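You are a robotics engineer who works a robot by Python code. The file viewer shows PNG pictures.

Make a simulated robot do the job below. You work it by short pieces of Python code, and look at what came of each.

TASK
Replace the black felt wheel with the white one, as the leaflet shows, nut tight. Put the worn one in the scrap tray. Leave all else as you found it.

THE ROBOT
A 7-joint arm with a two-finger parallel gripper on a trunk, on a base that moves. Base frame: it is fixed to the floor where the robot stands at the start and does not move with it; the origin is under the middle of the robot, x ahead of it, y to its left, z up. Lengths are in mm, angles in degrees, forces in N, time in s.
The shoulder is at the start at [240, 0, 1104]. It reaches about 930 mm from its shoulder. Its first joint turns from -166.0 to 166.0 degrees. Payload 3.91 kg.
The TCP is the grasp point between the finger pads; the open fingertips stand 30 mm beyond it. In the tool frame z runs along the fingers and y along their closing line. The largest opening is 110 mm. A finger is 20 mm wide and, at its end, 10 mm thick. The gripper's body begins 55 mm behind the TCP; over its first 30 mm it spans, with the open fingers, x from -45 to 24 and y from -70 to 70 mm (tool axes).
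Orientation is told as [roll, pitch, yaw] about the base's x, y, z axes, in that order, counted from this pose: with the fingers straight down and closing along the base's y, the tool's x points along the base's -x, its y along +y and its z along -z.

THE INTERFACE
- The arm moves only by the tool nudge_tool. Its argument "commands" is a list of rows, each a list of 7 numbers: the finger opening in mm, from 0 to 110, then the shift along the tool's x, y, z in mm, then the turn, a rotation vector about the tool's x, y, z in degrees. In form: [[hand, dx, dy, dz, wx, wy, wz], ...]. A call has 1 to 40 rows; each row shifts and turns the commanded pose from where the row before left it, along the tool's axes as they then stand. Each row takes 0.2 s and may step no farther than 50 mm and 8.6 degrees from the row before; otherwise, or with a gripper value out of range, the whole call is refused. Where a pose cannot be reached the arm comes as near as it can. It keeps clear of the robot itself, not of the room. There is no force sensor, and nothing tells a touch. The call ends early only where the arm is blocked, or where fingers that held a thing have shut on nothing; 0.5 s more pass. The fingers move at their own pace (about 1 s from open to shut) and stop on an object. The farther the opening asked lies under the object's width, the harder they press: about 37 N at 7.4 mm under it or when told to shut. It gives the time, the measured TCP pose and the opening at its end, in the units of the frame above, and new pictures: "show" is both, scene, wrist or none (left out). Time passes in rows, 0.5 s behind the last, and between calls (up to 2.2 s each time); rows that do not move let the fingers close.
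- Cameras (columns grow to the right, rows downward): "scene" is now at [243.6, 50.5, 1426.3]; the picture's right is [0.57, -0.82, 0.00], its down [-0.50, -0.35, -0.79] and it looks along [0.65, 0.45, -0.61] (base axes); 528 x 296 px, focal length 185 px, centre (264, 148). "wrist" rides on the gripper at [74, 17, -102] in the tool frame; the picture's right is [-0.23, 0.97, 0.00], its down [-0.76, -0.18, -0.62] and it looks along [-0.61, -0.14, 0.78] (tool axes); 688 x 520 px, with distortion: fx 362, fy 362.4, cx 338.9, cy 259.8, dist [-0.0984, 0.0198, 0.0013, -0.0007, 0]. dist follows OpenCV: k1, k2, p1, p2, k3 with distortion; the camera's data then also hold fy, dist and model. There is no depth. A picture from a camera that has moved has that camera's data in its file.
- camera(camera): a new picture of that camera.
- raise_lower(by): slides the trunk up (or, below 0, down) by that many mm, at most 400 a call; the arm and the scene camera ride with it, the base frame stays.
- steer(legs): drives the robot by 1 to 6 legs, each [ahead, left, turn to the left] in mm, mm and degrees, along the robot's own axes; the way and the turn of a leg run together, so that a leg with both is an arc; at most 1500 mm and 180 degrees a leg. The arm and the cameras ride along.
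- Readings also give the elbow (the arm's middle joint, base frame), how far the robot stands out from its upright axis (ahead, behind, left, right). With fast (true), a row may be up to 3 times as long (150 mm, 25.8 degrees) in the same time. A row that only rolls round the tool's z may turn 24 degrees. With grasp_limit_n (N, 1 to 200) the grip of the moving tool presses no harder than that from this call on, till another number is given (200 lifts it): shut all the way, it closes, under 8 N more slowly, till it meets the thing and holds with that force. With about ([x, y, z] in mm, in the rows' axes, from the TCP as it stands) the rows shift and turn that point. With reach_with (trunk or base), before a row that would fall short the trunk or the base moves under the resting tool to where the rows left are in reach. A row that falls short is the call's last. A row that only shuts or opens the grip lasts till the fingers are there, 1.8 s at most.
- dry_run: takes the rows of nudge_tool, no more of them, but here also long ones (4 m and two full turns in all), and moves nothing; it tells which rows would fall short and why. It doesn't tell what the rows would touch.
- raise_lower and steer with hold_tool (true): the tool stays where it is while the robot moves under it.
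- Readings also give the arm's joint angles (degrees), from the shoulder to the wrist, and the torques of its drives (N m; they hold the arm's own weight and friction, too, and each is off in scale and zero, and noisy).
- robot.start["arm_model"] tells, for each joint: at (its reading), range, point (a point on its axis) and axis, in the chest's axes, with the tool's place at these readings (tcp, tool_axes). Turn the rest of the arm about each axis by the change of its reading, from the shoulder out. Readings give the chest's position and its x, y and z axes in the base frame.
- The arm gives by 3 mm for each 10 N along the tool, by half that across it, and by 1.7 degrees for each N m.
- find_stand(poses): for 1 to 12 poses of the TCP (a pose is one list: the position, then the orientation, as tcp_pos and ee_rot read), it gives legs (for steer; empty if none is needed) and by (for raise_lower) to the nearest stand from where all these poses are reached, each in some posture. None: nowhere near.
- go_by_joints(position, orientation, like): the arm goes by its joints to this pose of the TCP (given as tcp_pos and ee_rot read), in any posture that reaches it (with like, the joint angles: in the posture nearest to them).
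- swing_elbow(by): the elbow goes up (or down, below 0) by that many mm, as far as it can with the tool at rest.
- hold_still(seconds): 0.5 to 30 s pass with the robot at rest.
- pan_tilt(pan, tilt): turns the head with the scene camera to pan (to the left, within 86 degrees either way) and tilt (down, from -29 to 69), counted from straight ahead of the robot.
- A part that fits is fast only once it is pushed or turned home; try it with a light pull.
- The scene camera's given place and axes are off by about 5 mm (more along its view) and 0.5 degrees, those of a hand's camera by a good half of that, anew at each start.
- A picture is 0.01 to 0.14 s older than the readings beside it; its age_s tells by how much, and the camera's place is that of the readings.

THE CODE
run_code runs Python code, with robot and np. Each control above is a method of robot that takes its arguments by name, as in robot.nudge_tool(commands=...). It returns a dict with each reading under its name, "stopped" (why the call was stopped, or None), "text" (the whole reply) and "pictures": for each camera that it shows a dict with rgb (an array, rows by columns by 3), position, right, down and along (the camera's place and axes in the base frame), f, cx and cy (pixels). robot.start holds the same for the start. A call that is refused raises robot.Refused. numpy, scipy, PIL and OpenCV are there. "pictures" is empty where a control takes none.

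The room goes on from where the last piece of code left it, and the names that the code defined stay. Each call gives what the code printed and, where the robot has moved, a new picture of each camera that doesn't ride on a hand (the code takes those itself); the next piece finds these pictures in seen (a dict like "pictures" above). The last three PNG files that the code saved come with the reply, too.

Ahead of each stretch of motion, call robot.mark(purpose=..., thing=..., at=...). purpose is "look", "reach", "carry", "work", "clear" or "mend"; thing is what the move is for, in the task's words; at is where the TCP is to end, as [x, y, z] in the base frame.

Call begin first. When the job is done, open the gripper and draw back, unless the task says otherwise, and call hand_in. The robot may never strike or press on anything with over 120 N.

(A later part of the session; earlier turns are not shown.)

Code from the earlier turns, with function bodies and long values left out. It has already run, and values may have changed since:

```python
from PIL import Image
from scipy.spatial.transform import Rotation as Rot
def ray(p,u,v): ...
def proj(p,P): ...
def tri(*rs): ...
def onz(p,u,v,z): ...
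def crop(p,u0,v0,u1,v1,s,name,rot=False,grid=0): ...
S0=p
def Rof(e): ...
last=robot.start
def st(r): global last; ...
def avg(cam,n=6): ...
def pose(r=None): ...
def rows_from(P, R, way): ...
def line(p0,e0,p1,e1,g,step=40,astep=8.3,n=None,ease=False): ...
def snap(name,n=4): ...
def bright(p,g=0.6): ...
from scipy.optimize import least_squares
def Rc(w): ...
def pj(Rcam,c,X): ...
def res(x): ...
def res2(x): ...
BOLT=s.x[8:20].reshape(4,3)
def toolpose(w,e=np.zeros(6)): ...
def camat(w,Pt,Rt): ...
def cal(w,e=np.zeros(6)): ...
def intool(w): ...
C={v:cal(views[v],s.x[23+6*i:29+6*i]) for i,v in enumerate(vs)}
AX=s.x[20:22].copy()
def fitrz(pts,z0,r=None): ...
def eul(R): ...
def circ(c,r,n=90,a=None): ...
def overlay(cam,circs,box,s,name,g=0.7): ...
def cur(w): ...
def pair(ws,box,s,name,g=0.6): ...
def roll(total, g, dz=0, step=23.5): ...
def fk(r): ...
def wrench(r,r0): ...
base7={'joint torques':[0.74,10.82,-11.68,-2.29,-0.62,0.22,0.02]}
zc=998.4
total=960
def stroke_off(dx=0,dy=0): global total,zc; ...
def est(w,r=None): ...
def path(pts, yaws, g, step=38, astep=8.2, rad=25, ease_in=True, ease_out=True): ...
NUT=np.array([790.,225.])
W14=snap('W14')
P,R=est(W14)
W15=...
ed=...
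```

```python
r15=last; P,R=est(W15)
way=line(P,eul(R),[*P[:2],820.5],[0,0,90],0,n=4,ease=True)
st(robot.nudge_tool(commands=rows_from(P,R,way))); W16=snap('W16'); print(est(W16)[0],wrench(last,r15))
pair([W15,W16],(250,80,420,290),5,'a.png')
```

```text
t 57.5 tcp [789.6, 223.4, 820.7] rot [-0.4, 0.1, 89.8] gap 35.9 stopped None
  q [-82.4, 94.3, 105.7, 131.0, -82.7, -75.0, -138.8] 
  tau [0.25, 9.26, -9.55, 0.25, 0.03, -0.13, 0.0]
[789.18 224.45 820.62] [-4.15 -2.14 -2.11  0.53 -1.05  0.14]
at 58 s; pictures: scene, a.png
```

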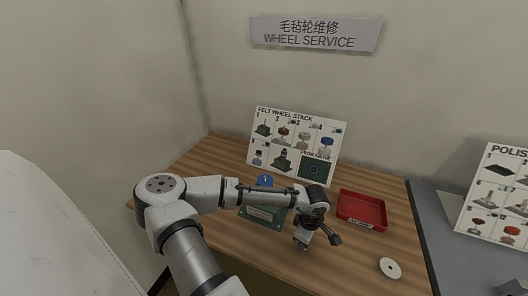

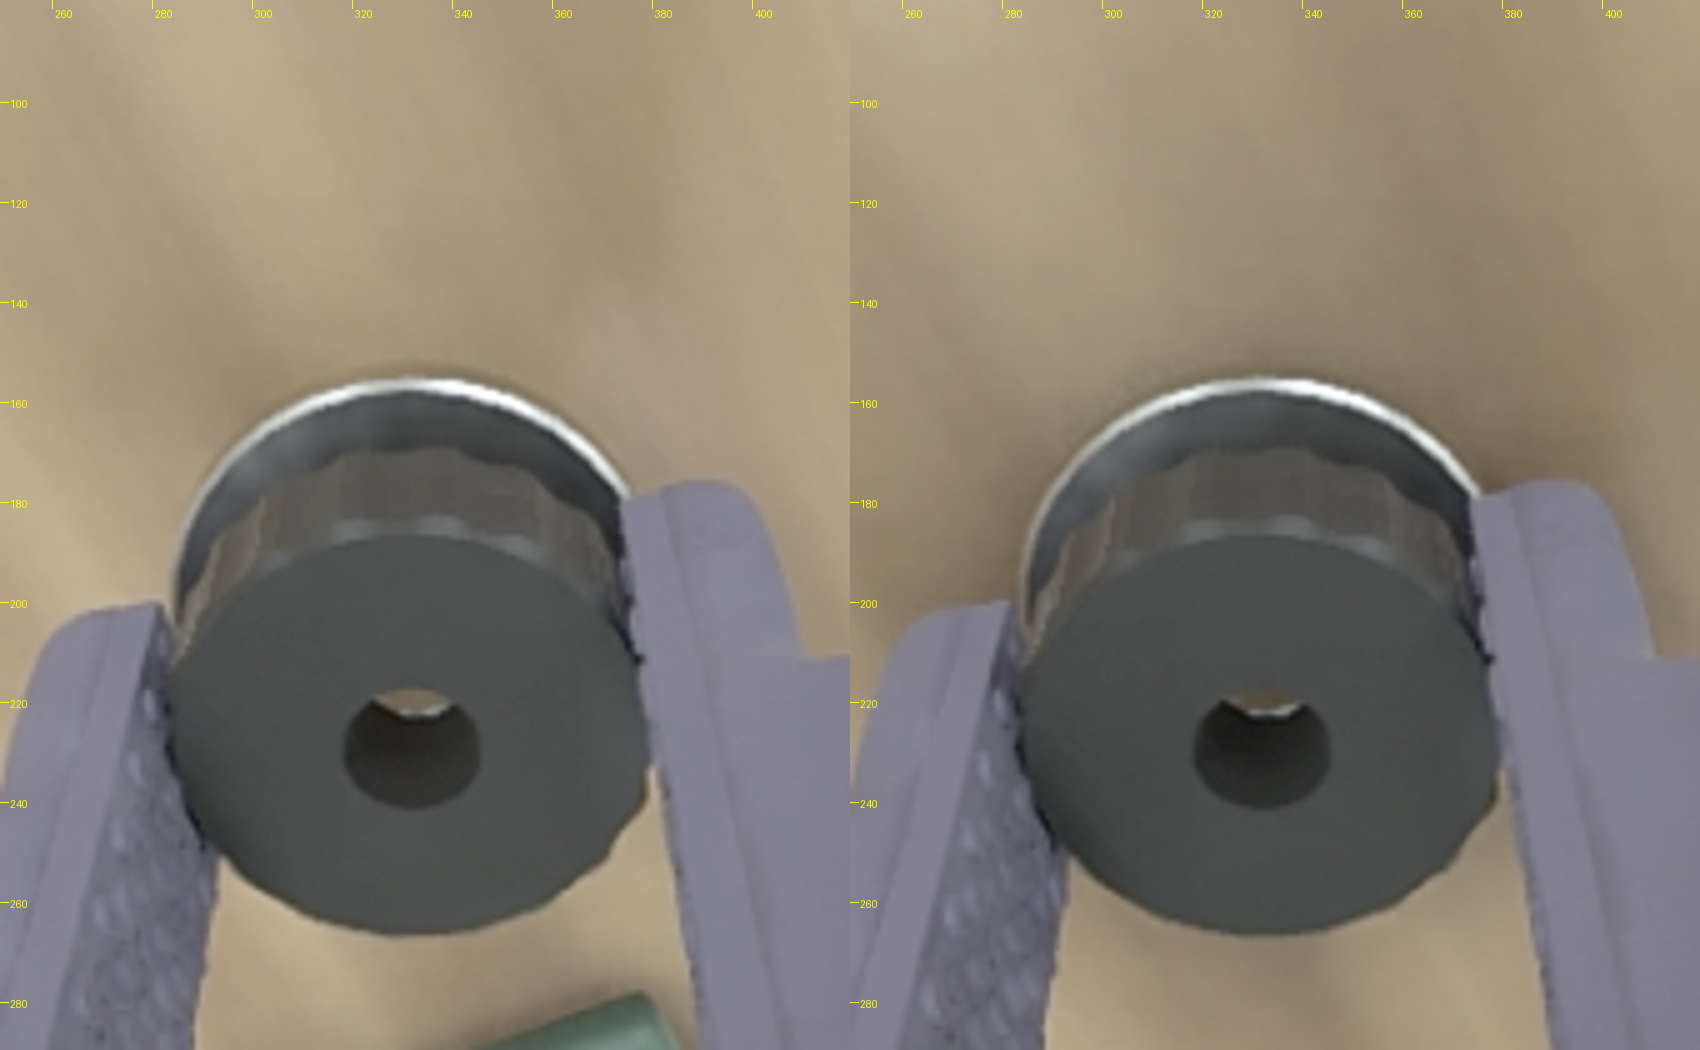

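```python
r16=last
st(robot.nudge_tool(commands=[[0,0,0,1.5,0,0,0]])); W17=snap('W17'); f=wrench(last,r15); print(est(W17)[0],f)
if f[2]<-4:
    robot.mark(purpose='clear',thing='nut',at=[789,224.5,820])
    st(robot.nudge_tool(commands=[[76,0,0,-1.5,0,0,0],[76,0,0,0,0,0,0]])); W18=snap('W18'); print(est(W18)[0])
    pair([W17,W18],(250,80,420,290),5,'a.png')
```

```text
t 57.9 tcp [789.7, 223.5, 820.7] rot [-0.5, 0.2, 89.8] gap 35.9 stopped None
  q [-82.5, 94.3, 105.7, 131.1, -82.6, -75.0, -138.8] 
  tau [-0.76, 8.76, -7.52, 0.3, 0.04, -0.35, 0.11]
[789.15 224.54 820.65] [-7.26  0.12 -6.94  0.22 -1.53  0.03]
t 58.9 tcp [789.3, 223.9, 820.7] rot [-0.5, 0.2, 89.8] gap 76.0 stopped None
  q [-82.6, 94.3, 105.6, 131.1, -82.6, -75.0, -138.7] 
  tau [0.0, 9.86, -9.97, 0.65, -0.06, -0.13, 0.06]
[789.   224.99 820.74]
at 59 s; pictures: scene, a.png
```

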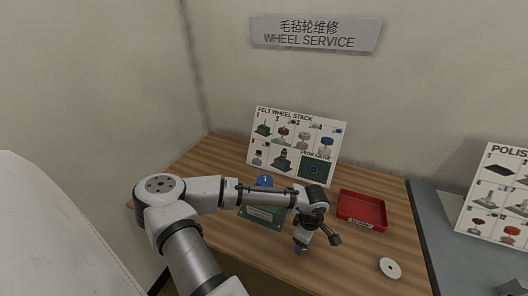

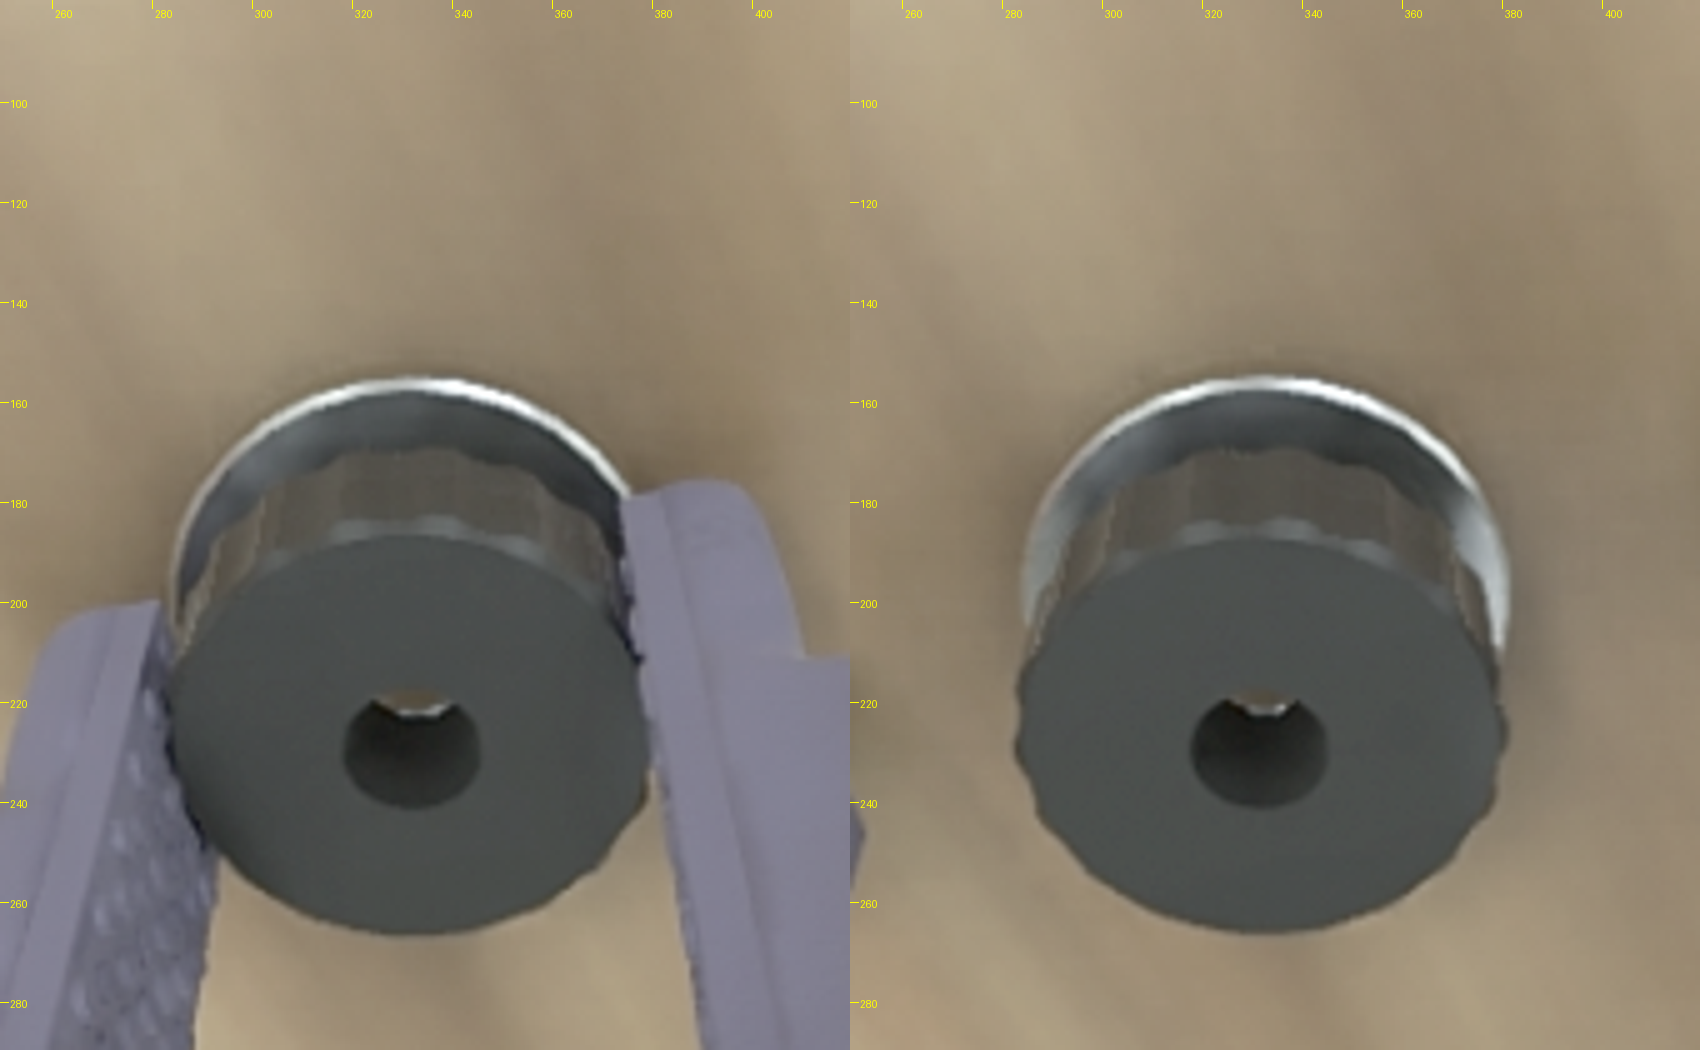

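```python
NUTP,NUTR=est(W18); print(NUTP,eul(NUTR))
CP,CR=NUTP.copy(),Rof([-0.3,0.1,89.9])
def go(way,**kw):
    global CP,CR
    r=st(robot.nudge_tool(commands=rows_from(CP,CR,way),**kw))
    CP,CR=np.array(way[-1][0],float),Rof(way[-1][1]); return r
def look(name,box=(200,40,480,310),s=4,circs=()):
    w=snap(name); P,R=est(w); w['P'],w['R'],w['r']=P,R,last; C[name]=camat(w,P,R)
    print(name,'est',P,eul(R),'cmd',CP,eul(CR)); overlay(C[name],circs,box,s,name+'.png'); return w
robot.mark(purpose='reach',thing='blue wheel',at=[827.1,413.7,965])
go(path([CP,[*CP[:2],900],[805,300,1022],[*AX,1025],[*AX,1000]],[90,90,90,90,90],76,rad=[40,50,20]))
W19=look('W19',circs=[([*AX,951],28.6,'yellow'),([*AX,967.7],4.5,'red')],box=(240,70,420,240),s=7)
```

```text
[789.   224.99 820.74] [-0.46  0.14 89.87]
t 61.9 tcp [828.1, 413.0, 999.9] rot [0.2, 0.0, 89.9] gap 76.0 stopped None
  q [-92.6, 102.5, 84.6, 105.2, -103.6, -92.1, -103.2] 
  tau [-0.49, 11.17, -11.62, -2.32, -0.03, -0.12, 0.01]
W19 est [827.93 414.   999.91] [ 0.26  0.03 89.89] cmd [ 827.13  413.68 1000.  ] [ 0.  0. 90.]
at 62 s; pictures: scene, W19.png
```

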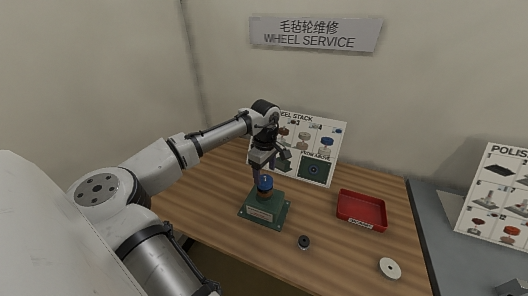

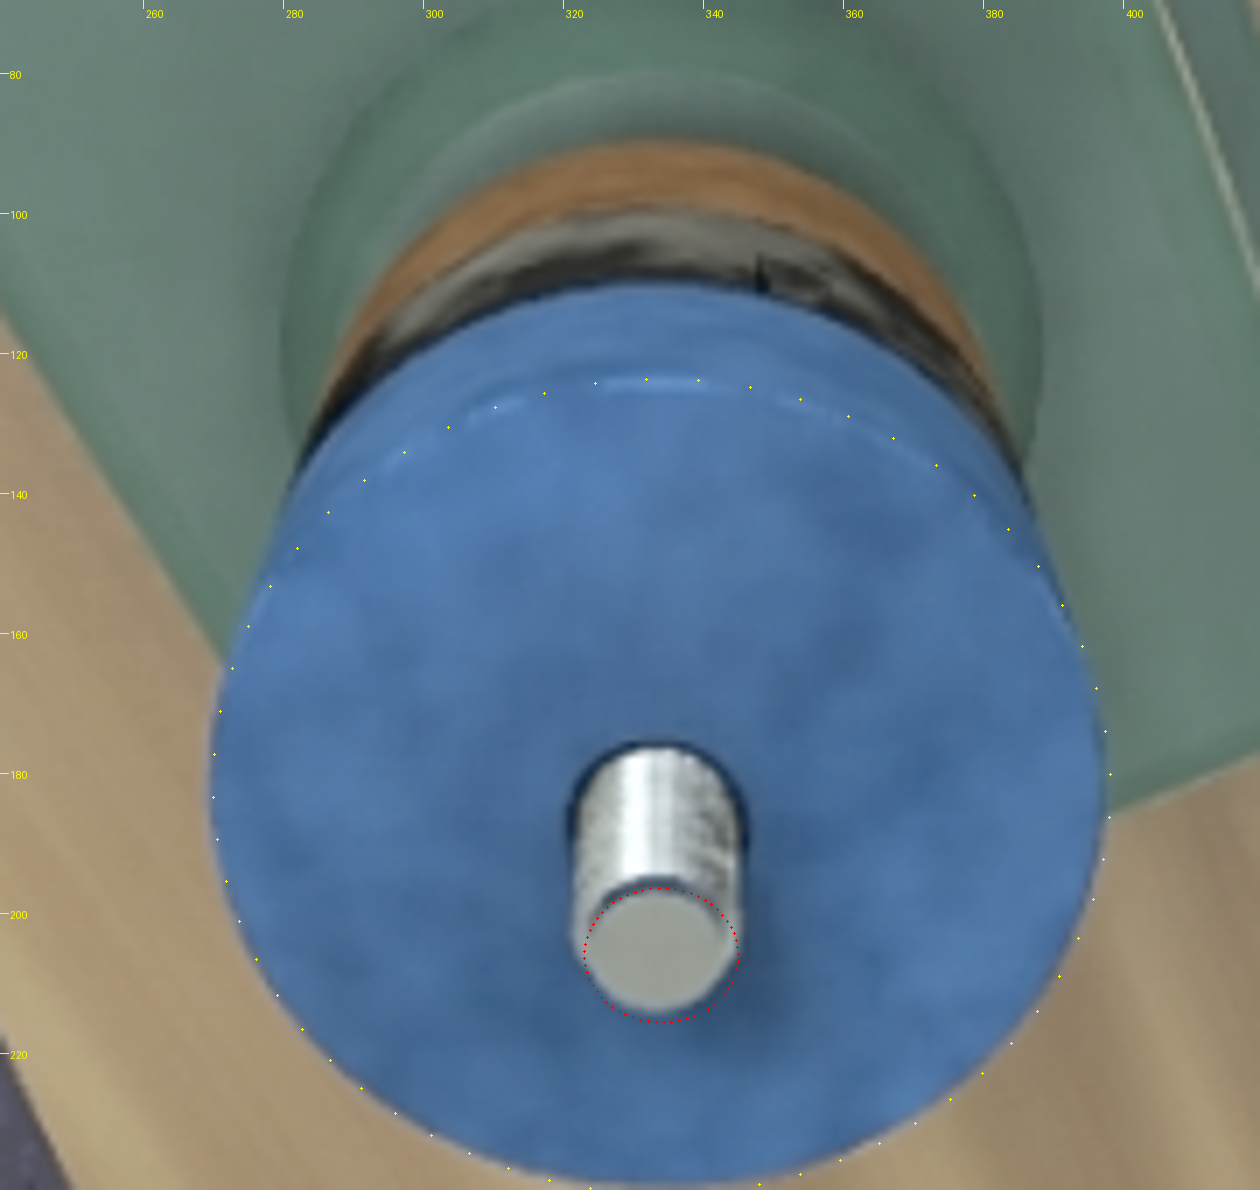

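```python
print(onz(C['W19'],333.2,205.3,967.5), onz(intool(W19),333.2,205.3,32.4))
sp_=onz(C['W19'],333.2,205.3,967.5); OFF=(CP-W19['P'])[:2]; print(OFF)
AXC=(AX+sp_[:2])/2+OFF*0.7; print(AXC)
go(line(CP,[0,0,90],[*AXC,965],[0,0,90],72,n=3,ease=True))
W20=look('W20',circs=[([*AX,951],28.6,'yellow'),([*AX,967.5],4.3,'red')])
st(robot.nudge_tool(commands=[[0,0,0,0,0,0,0]],grasp_limit_n=25))
W21=look('W21',circs=[([*AX,951],28.6,'yellow'),([*AX,967.5],4.3,'red')])
```

```text
[827.39 413.32 967.5 ] [ 0.68  0.39 32.4 ]
[-0.8  -0.32]
[826.7  413.27]
t 62.9 tcp [828.2, 412.7, 964.8] rot [0.2, 0.0, 89.9] gap 72.1 stopped None
  q [-92.6, 100.7, 88.1, 106.6, -100.9, -89.1, -103.8] 
  tau [-0.43, 10.93, -11.27, -1.88, -0.03, -0.14, 0.09]
W20 est [827.67 413.18 965.28] [ 0.28  0.01 89.91] cmd [826.7  413.27 965.  ] [ 0.  0. 90.]
t 64.3 tcp [828.1, 412.8, 964.7] rot [0.2, 0.0, 89.9] gap 55.5 stopped None
  q [-92.7, 100.6, 88.1, 106.6, -100.9, -89.1, -103.7] 
  tau [-0.1, 11.6, -11.52, -2.22, -0.07, -0.2, 0.07]
W21 est [827.47 413.39 965.02] [ 0.27  0.01 89.91] cmd [826.7  413.27 965.  ] [ 0.  0. 90.]
at 64 s; pictures: scene, W20.png, W21.png
```

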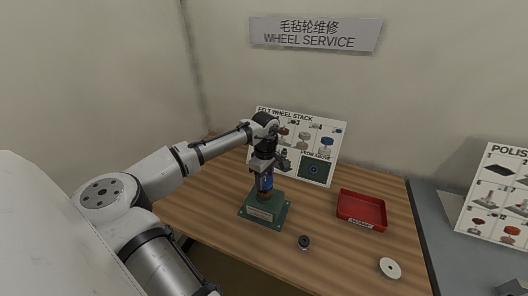

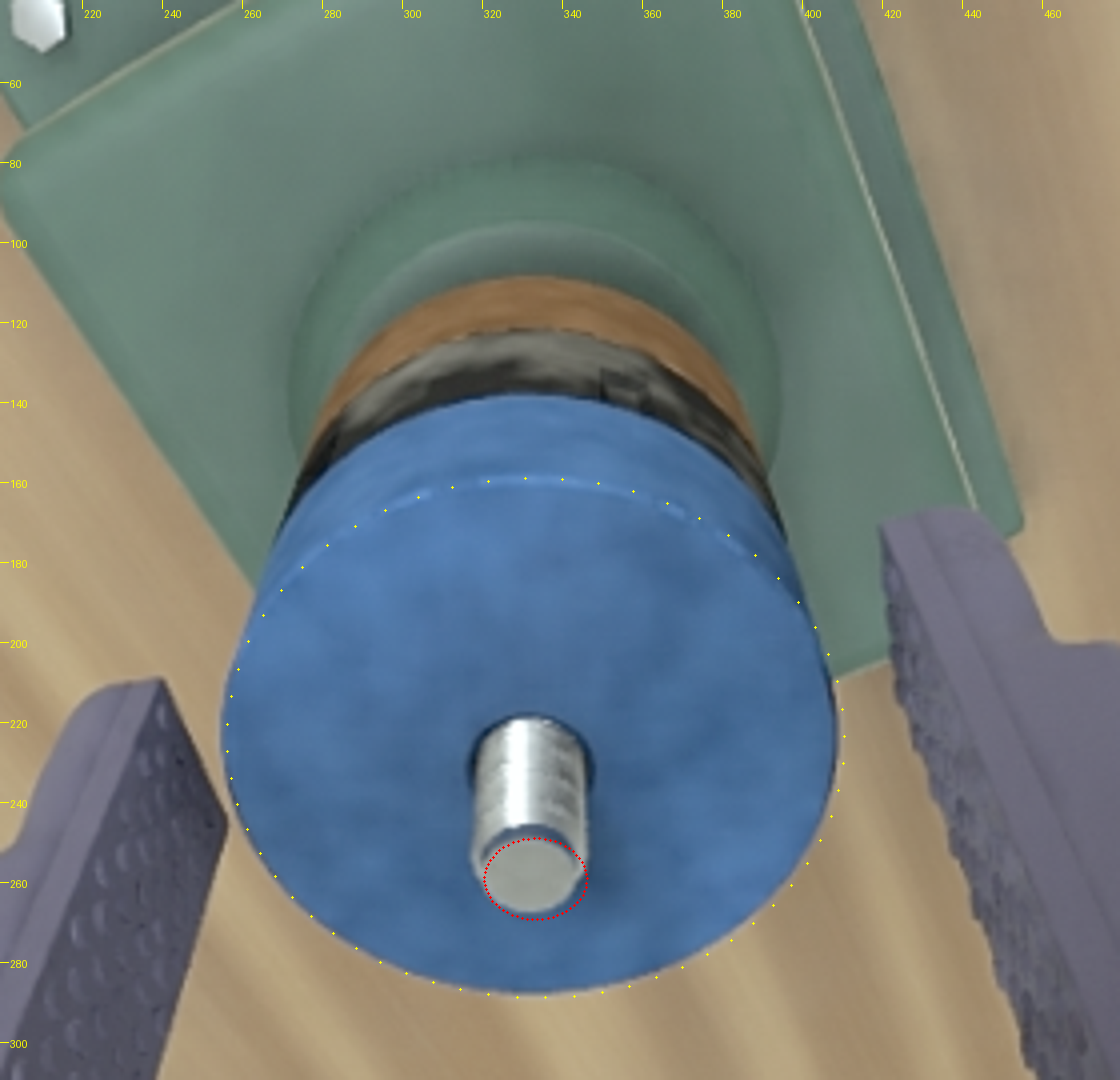

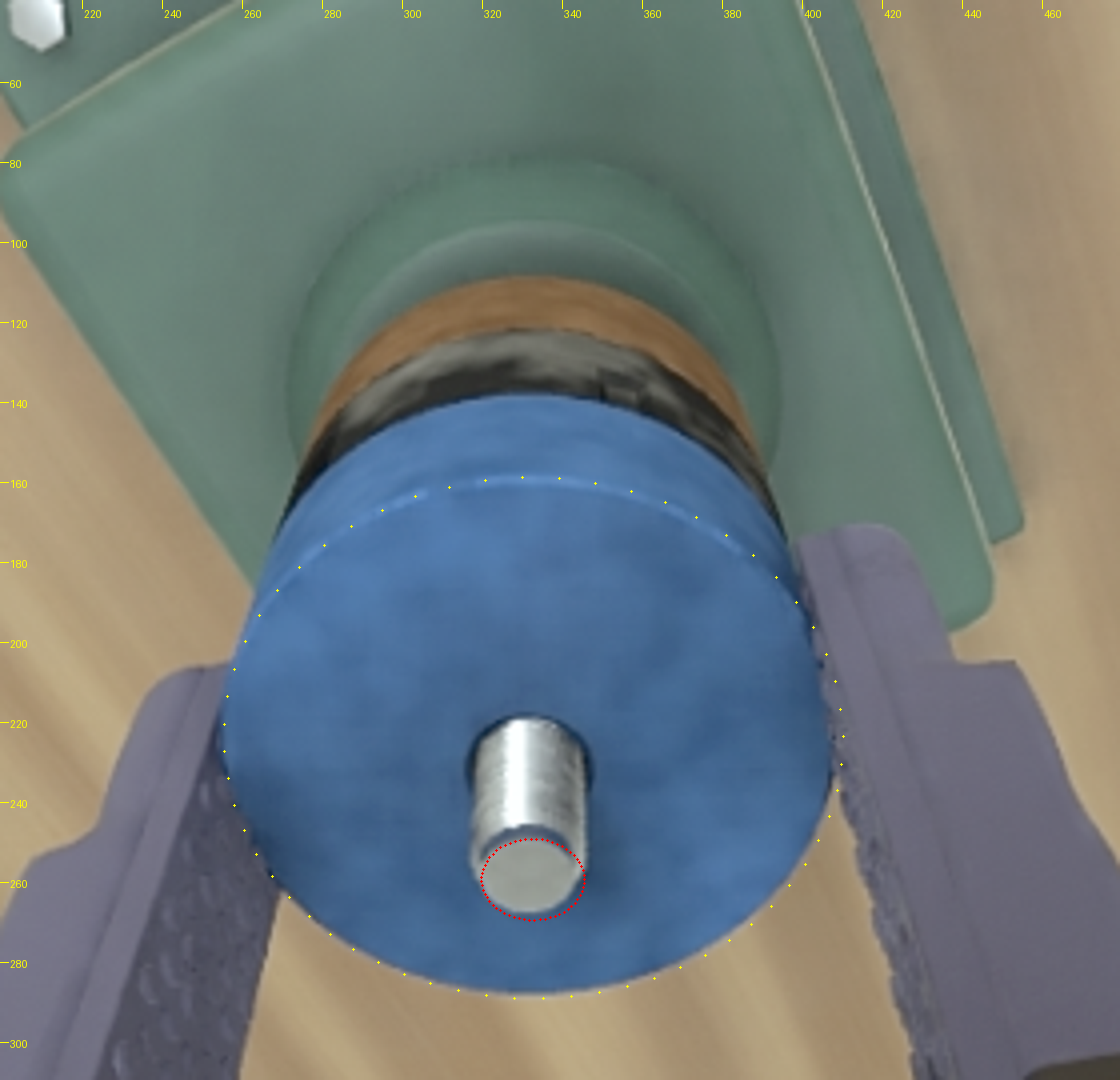

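```python
BLUE=np.array([812.,135.])
robot.mark(purpose='carry',thing='blue wheel',at=[812,135,813])
go([([*AXC,z],[0,0,90],0) for z in (968,975,985,997,1008)])
W22=look('W22',circs=[([*AX,931],28.,'yellow')]); print(wrench(last,W19['r']))
```

```text
t 66.0 tcp [827.5, 413.2, 1009.3] rot [0.2, 0.0, 89.9] gap 55.5 stopped None
  q [-92.7, 103.7, 84.2, 104.8, -104.8, -92.2, -102.9] 
  tau [-0.2, 11.1, -11.59, -2.59, -0.07, -0.15, 0.01]
W22 est [ 828.01  414.15 1008.4 ] [ 0.31  0.07 89.94] cmd [ 826.7   413.27 1008.  ] [ 0.  0. 90.]
[ 1.62  0.55  0.21 -0.15  0.37  0.  ]
at 66 s; pictures: scene, W22.png
```

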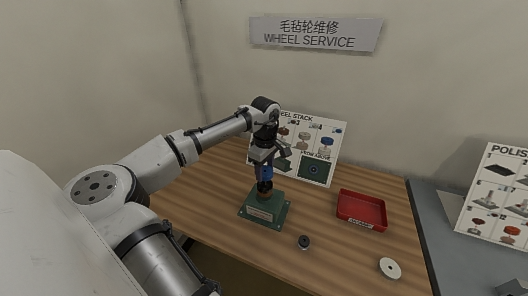

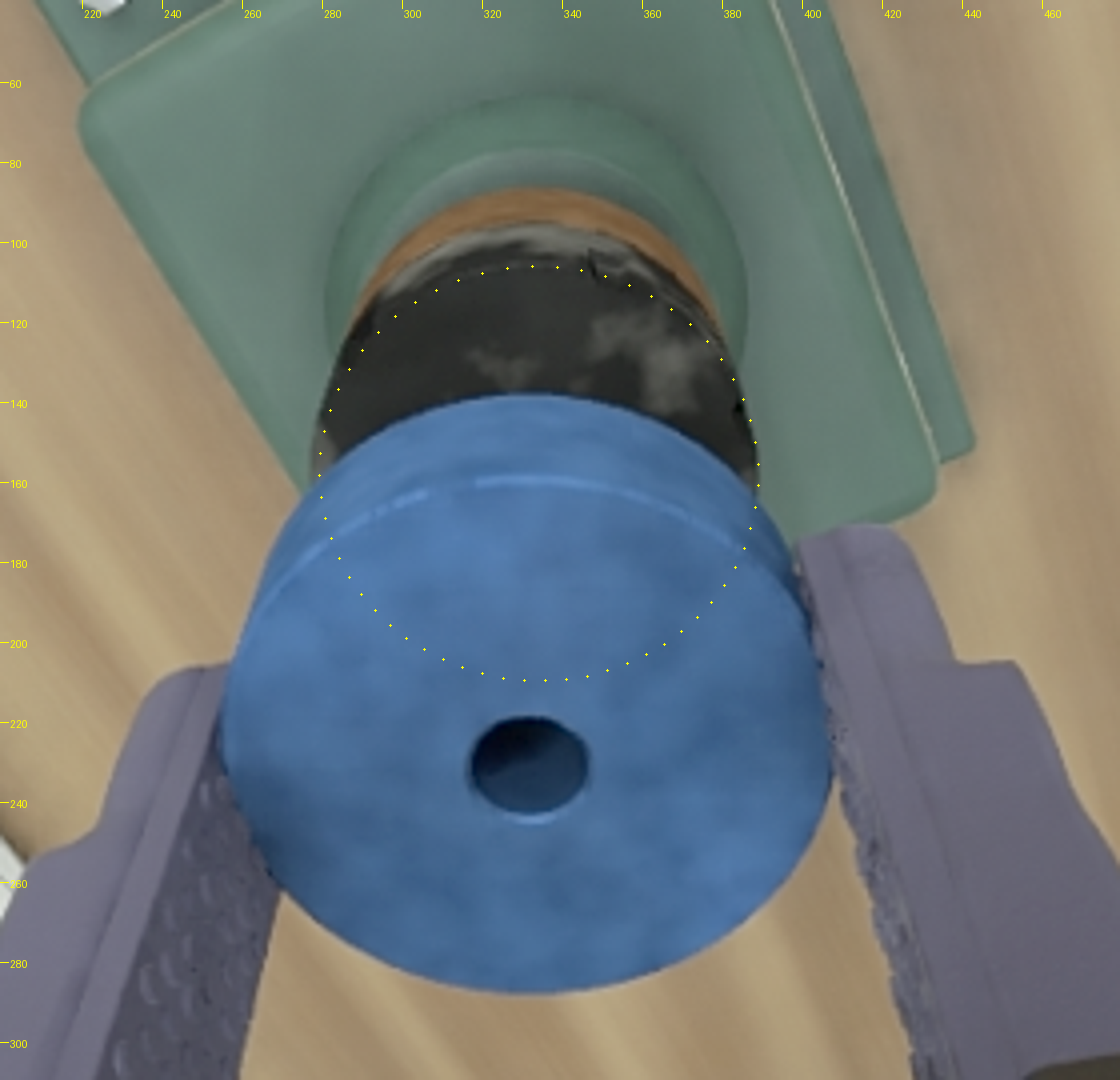

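```python
go(path([CP,[*AXC,1028],[818,300,1015],[*BLUE,900],[*BLUE,812.5]],[90,90,85,75,75],0,rad=[10,50,45]))
W23=look('W23'); print(wrench(last,r15))
```

```text
t 69.2 tcp [813.0, 135.5, 813.8] rot [0.0, 0.1, 74.9] gap 55.5 stopped None
  q [-66.4, 94.5, 107.1, 129.5, -82.5, -73.9, -138.2] 
  tau [-0.26, 9.73, -8.65, 0.82, -0.04, -0.37, 0.02]
W23 est [812.52 135.6  812.91] [ 0.03  0.09 74.91] cmd [812.  135.  812.5] [ 0.  0. 75.]
[-7.64  0.67 -2.29  0.11 -1.6   0.12]
at 69 s; pictures: scene, W23.png
```

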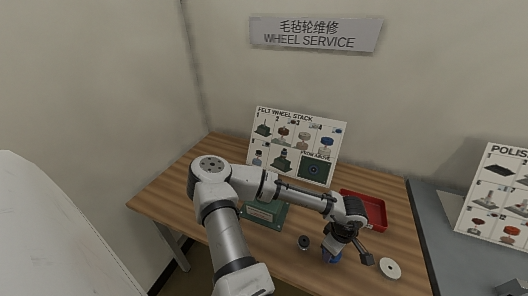

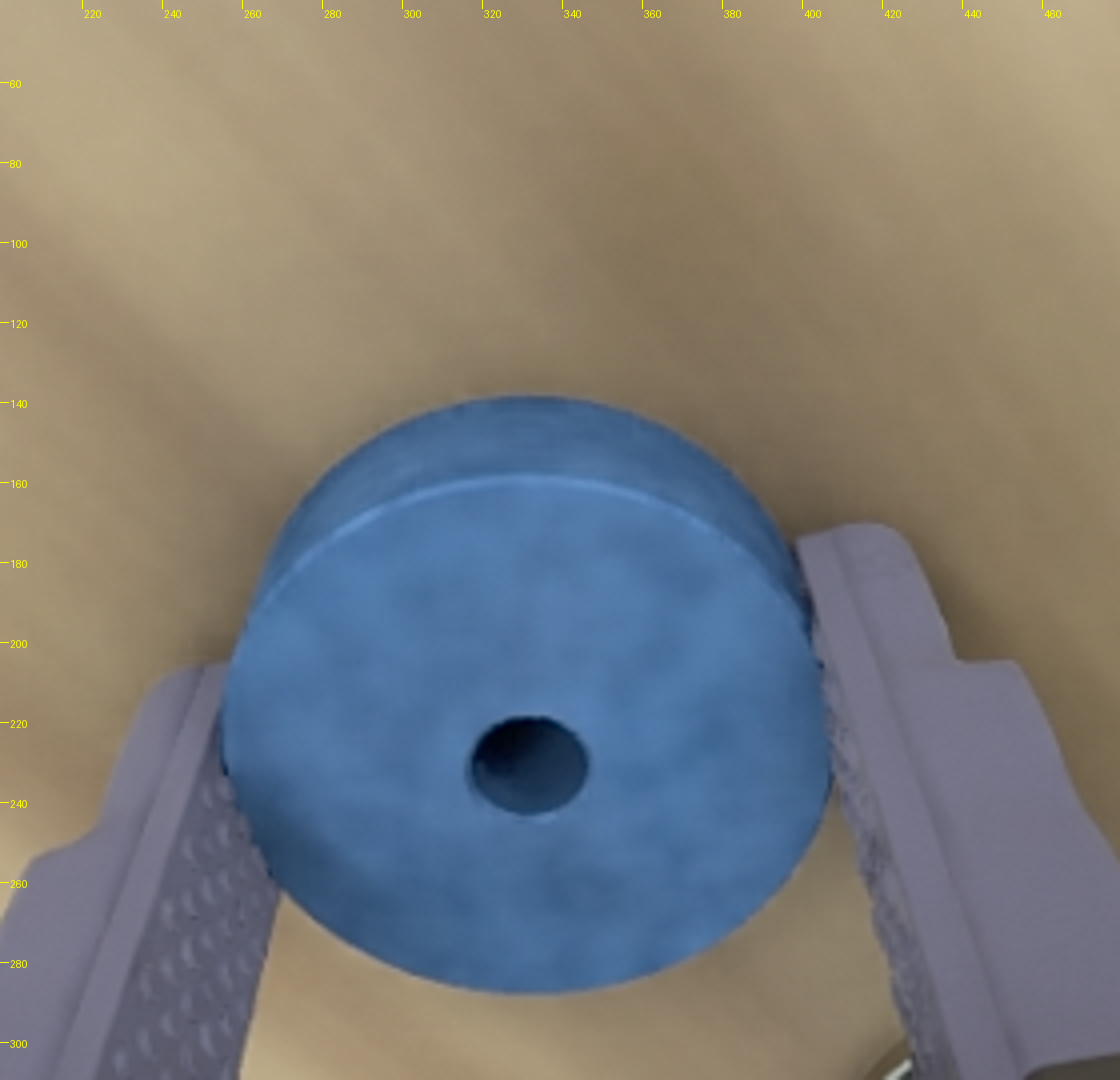

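```python
robot.mark(purpose='clear',thing='blue wheel',at=[812,135,860])
st(robot.nudge_tool(commands=[[74,0,0,0,0,0,0]])); W24=look('W24')
robot.mark(purpose='reach',thing='black felt wheel',at=[827.1,413.7,945])
go(path([CP,[*BLUE,890],[818,300,1018],[*AXC,1022],[*AXC,985]],[75,75,85,90,90],74,rad=[40,50,18]))
W25=look('W25',circs=[([*AX,931],28,'yellow'),([*AX,967.5],4.3,'red')],box=(240,70,420,260),s=6)
```

```text
t 70.0 tcp [812.9, 135.5, 813.8] rot [0.1, 0.0, 74.9] gap 73.4 stopped None
  q [-66.4, 94.5, 107.1, 129.5, -82.5, -73.9, -138.3] 
  tau [0.01, 9.58, -10.0, 0.42, -0.08, -0.14, 0.06]
W24 est [812.46 135.64 812.84] [ 0.09  0.03 74.91] cmd [812.  135.  812.5] [ 0.  0. 75.]
t 73.4 tcp [827.6, 413.4, 984.1] rot [0.0, -0.2, 90.0] gap 73.4 stopped None
  q [-92.8, 101.9, 86.3, 106.2, -102.2, -90.2, -103.7] 
  tau [0.1, 11.42, -11.45, -2.72, -0.03, -0.09, 0.04]
W25 est [827.77 413.56 984.16] [-0.02 -0.21 90.02] cmd [826.7  413.27 985.  ] [ 0.  0. 90.]
at 73 s; pictures: scene, W24.png, W25.png
```

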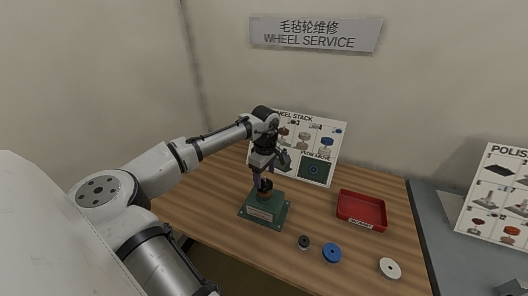

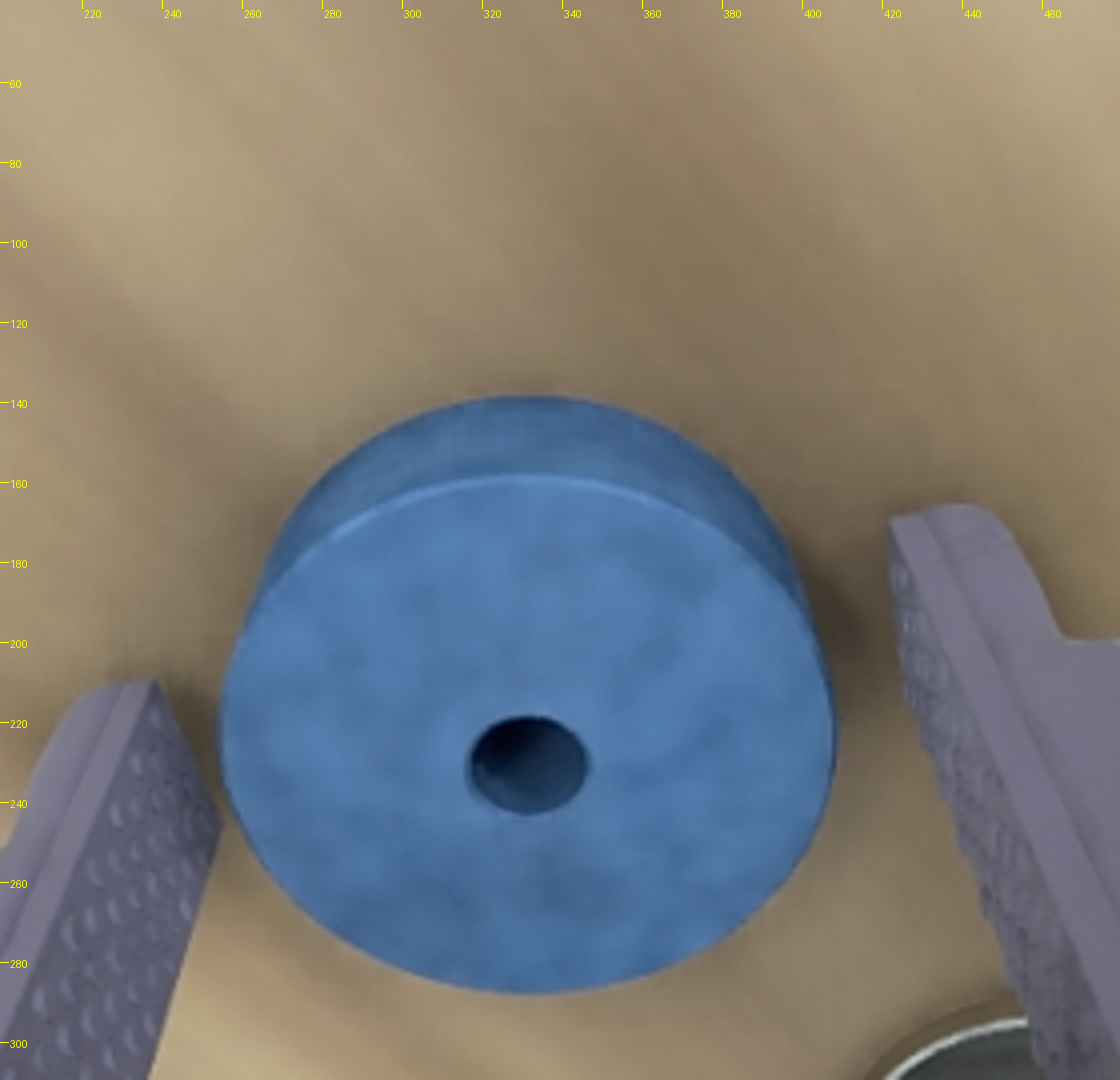

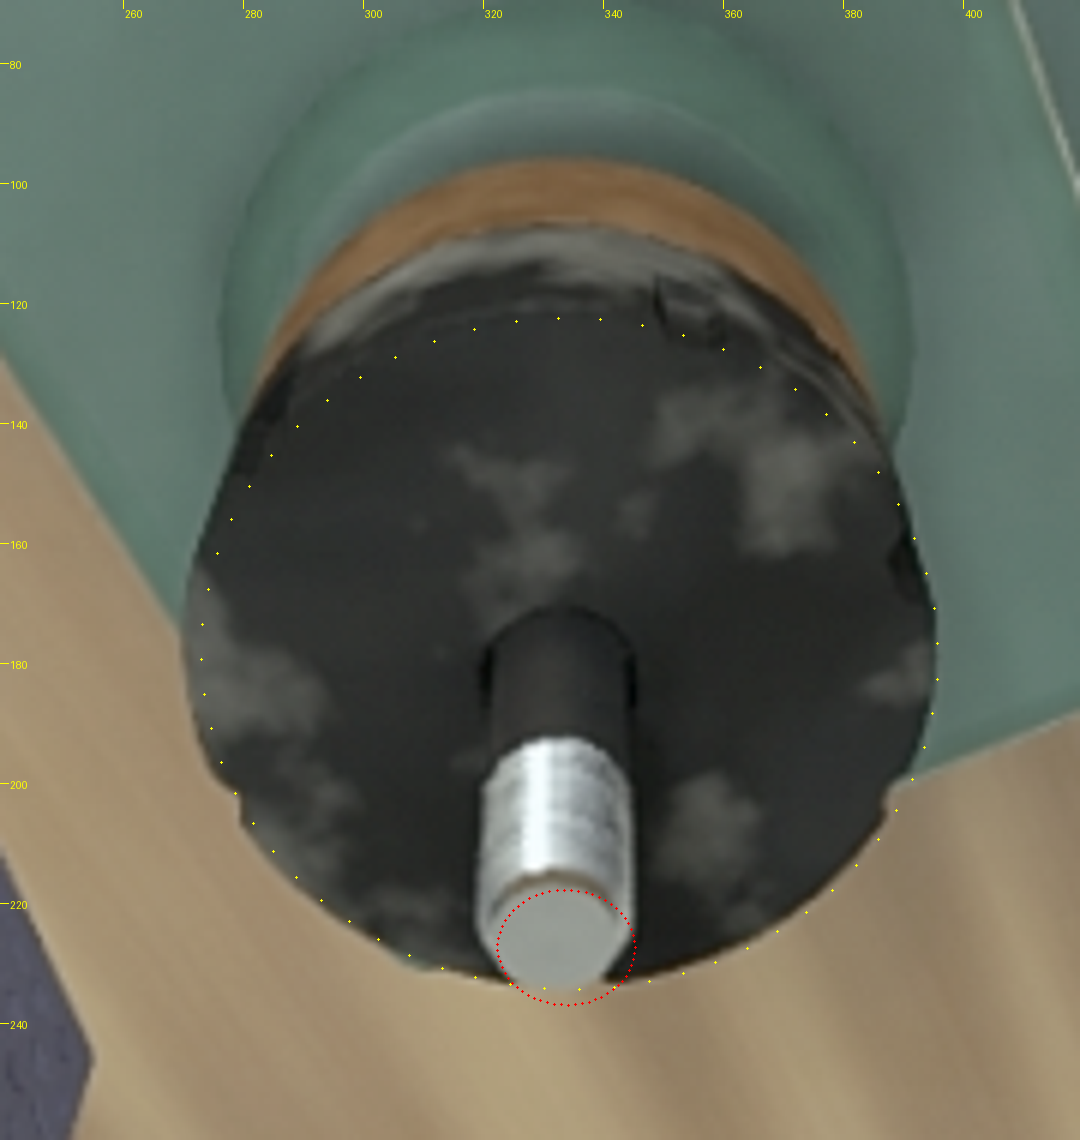

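```python
S2=avg('scene')
print(onz(C['W25'],332.2,225.8,967.5))
AXC=AXC+[0.3,0]
go(line(CP,[0,0,90],[*AXC,945.5],[0,0,90],74,n=3,ease=True))
st(robot.nudge_tool(commands=[[0,0,0,0,0,0,0]]))
W26=look('W26',circs=[([*AX,931],28,'yellow'),([*AX,967.5],4.3,'red')],box=(200,50,480,330))
if 52<last['finger_gap']<58:
    robot.mark(purpose='carry',thing='black felt wheel',at=[827,413.5,1008])
    go([([*AXC,z],[0,0,90],0) for z in (949,957,970,984,998,1008)])
    W27=look('W27',circs=[([*AX,911],28.,'yellow')]); print(wrench(last,W19['r']))
crop(S2,290,180,410,290,9,'c.png',grid=10)
```

```text
[827.56 412.74 967.5 ]
t 74.4 tcp [828.3, 412.3, 945.2] rot [0.0, -0.2, 90.0] gap 73.4 stopped None
  q [-92.7, 99.6, 90.1, 107.4, -99.0, -87.1, -104.5] 
  tau [-0.31, 11.49, -12.01, -1.94, -0.05, -0.17, 0.07]
t 75.6 tcp [828.3, 412.3, 945.2] rot [0.0, -0.2, 90.0] gap 55.4 stopped None
  q [-92.7, 99.6, 90.1, 107.4, -98.9, -87.1, -104.5] 
  tau [-0.13, 11.34, -11.61, -2.03, -0.14, -0.17, 0.06]
W26 est [827.99 412.38 945.31] [-0.01 -0.2  90.04] cmd [827.   413.27 945.5 ] [ 0.  0. 90.]
t 77.2 tcp [829.1, 413.0, 1007.8] rot [0.0, -0.2, 90.0] gap 55.8 stopped None
  q [-92.7, 103.8, 84.3, 105.0, -104.6, -91.8, -103.3] 
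  tau [0.22, 11.36, -11.62, -3.19, -0.03, -0.2, 0.01]
W27 est [ 828.71  412.8  1008.17] [ 0.04 -0.22 90.04] cmd [ 827.    413.27 1008.  ] [ 0.  0. 90.]
[ 4.52  1.72  1.09 -0.33  1.01  0.  ]
at 77 s; pictures: scene, W26.png, W27.png, c.png
```

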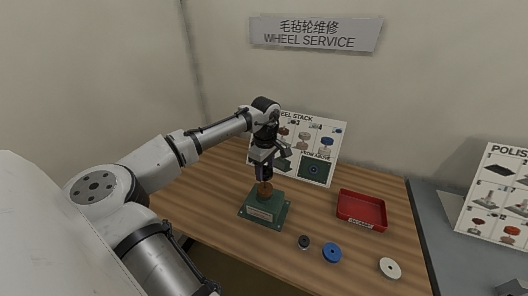

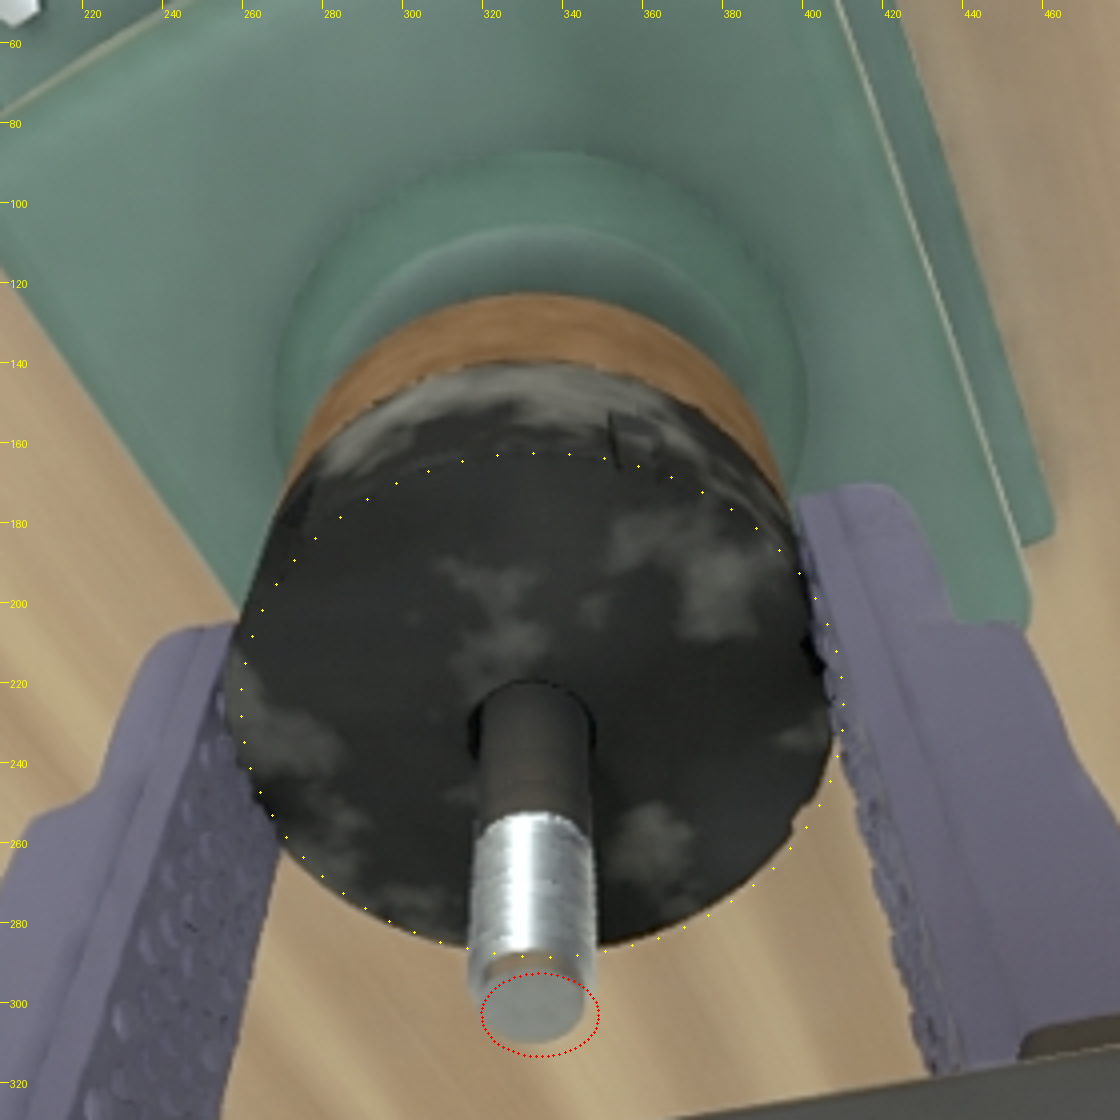

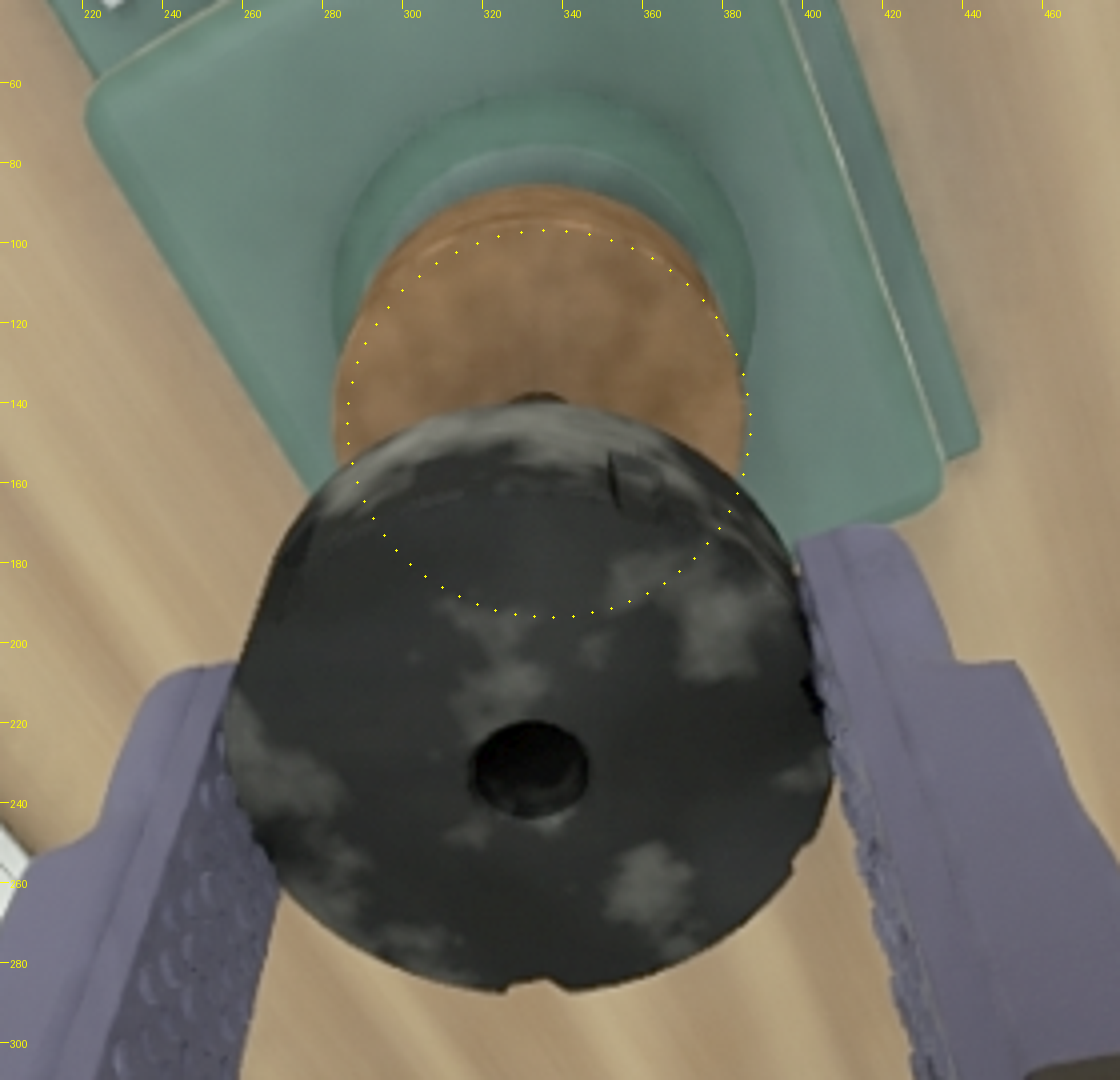

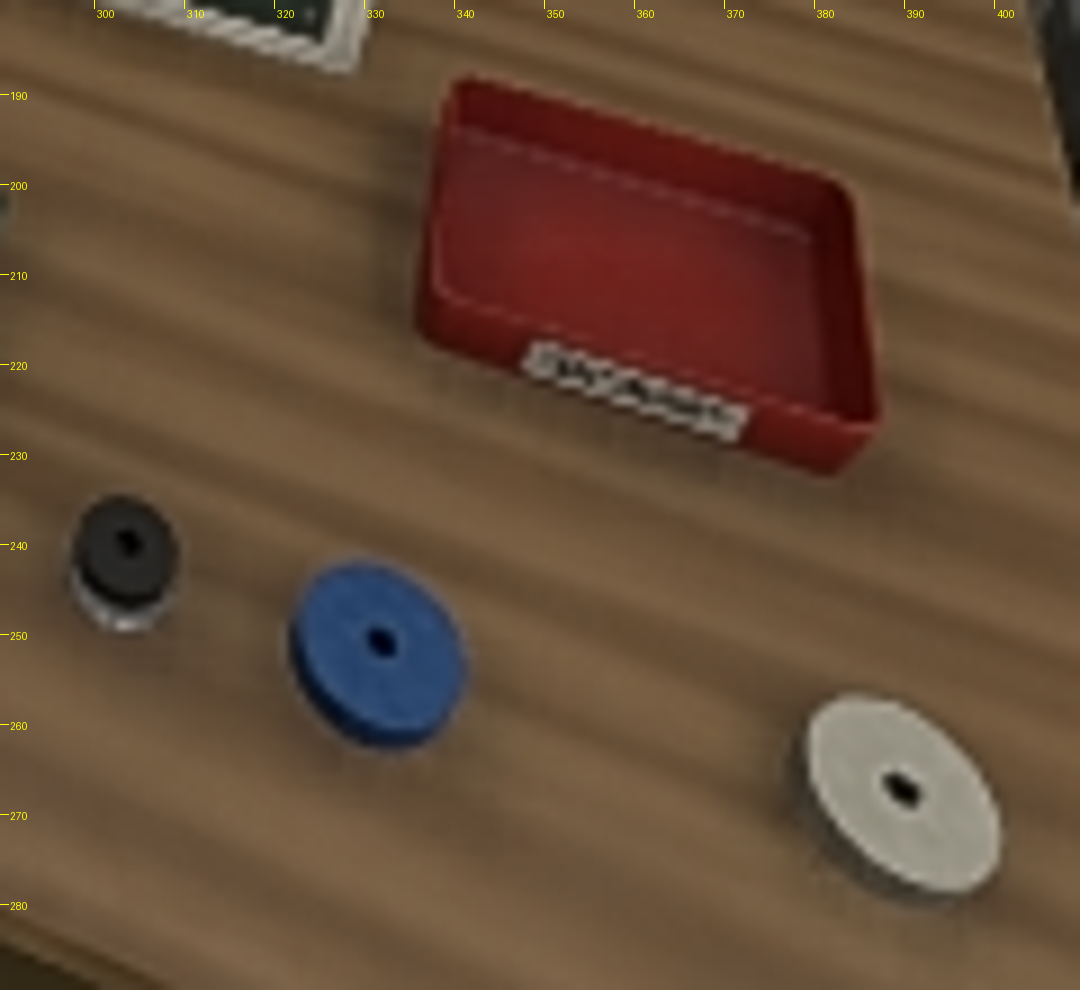

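```python
kn=[(NUTP[:2].tolist()+[806.6],(303.8,239.7)),([812.5,135.4,799],(331.9,250.8)),(BOLT[0],(278.4,225.7)),(BOLT[1],(240.7,211.6)),(BOLT[3],(287.3,202.3)),([*AX,978.6],(264.4,173.7))]
def scam(p,x):
    q=dict(p);M=Rot.from_rotvec(x[:3],degrees=True).as_matrix()@Rc(p);q['position']=p['position']+x[3:];q['right'],q['down'],q['along']=M.T;return q
ss=least_squares(lambda x:np.r_[np.concatenate([(proj(scam(S2,x),X)[0]-uv)/0.3 for X,uv in kn]),x[:3]/.6,x[3:]/6],np.zeros(6));print(ss.x,ss.cost)
SC=scam(S2,ss.x)
WHITE=onz(SC,389.7,267.2,799);print('white',WHITE)
print('bottom',onz(SC,335.5,217,779),onz(SC,382.5,233,779))
for z in (805,810,815):
    cs=np.array([onz(SC,u,v,z) for u,v in ((337.5,212),(387.5,227.5),(384,200),(340,187.3))]);print(z,cs,cs.mean(0))
print('leaflet',onz(SC,329,187.5,779),tri(ray(scam(S0,ss.x),335.7,98.5),ray(SC,346.5,121.8)))
```

```text
[ 0.09 -0.21  0.34  4.32 -1.21  2.9 ] 2.1818802517284013
white [865.72 -24.7  799.  ]
bottom [954.94 165.11 779.  ] [988.5    5.06 779.  ]
805 [[ 960.66  165.41  805.  ]
 [ 999.98   -0.25  805.  ]
 [1124.29   27.53  805.  ]
 [1088.82  194.59  805.  ]] [1043.44   96.82  805.  ]
810 [[ 956.66  165.37  810.  ]
 [ 995.66    1.04  810.  ]
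 [1118.98   28.59  810.  ]
 [1083.79  194.31  810.  ]] [1038.77   97.33  810.  ]
815 [[ 952.66  165.33  815.  ]
 [ 991.35    2.32  815.  ]
 [1113.66   29.66  815.  ]
 [1078.77  194.04  815.  ]] [1034.11   97.84  815.  ]
leaflet [1085.28  236.52  779.  ] (array([1197.77,  263.48, 1056.58]), [0.2657447495905659, 0.2657447495904632])
at 77 s; pictures: none, as the robot has not moved
```

```python
TR=np.array([1036.,97.])
robot.mark(purpose='carry',thing='black felt wheel (to the scrap tray)',at=[1036,97,816])
way=path([CP,[*AXC,1028],[890,310,1018],[*TR,915],[*TR,822]],[90,90,75,35,35],0,rad=[10,50,45])
print(robot.dry_run(commands=rows_from(CP,CR,way))['text'])
go(way)
W28=look('W28',box=(0,0,688,400),s=2)
```

```text
every row is in reach
t 81.0 tcp [1036.2, 96.2, 820.9] rot [-0.1, -0.1, 35.0] gap 55.8 stopped None
  q [-39.2, 89.4, 100.3, 82.2, -90.7, -79.6, -78.0] 
  tau [-0.62, 13.73, -11.28, -0.66, -0.01, -0.09, 0.04]
W28 est [1036.54   96.73  821.72] [-0.08 -0.13 34.99] cmd [1036.   97.  822.] [ 0.  0. 35.]
at 81 s; pictures: scene, W28.png
```

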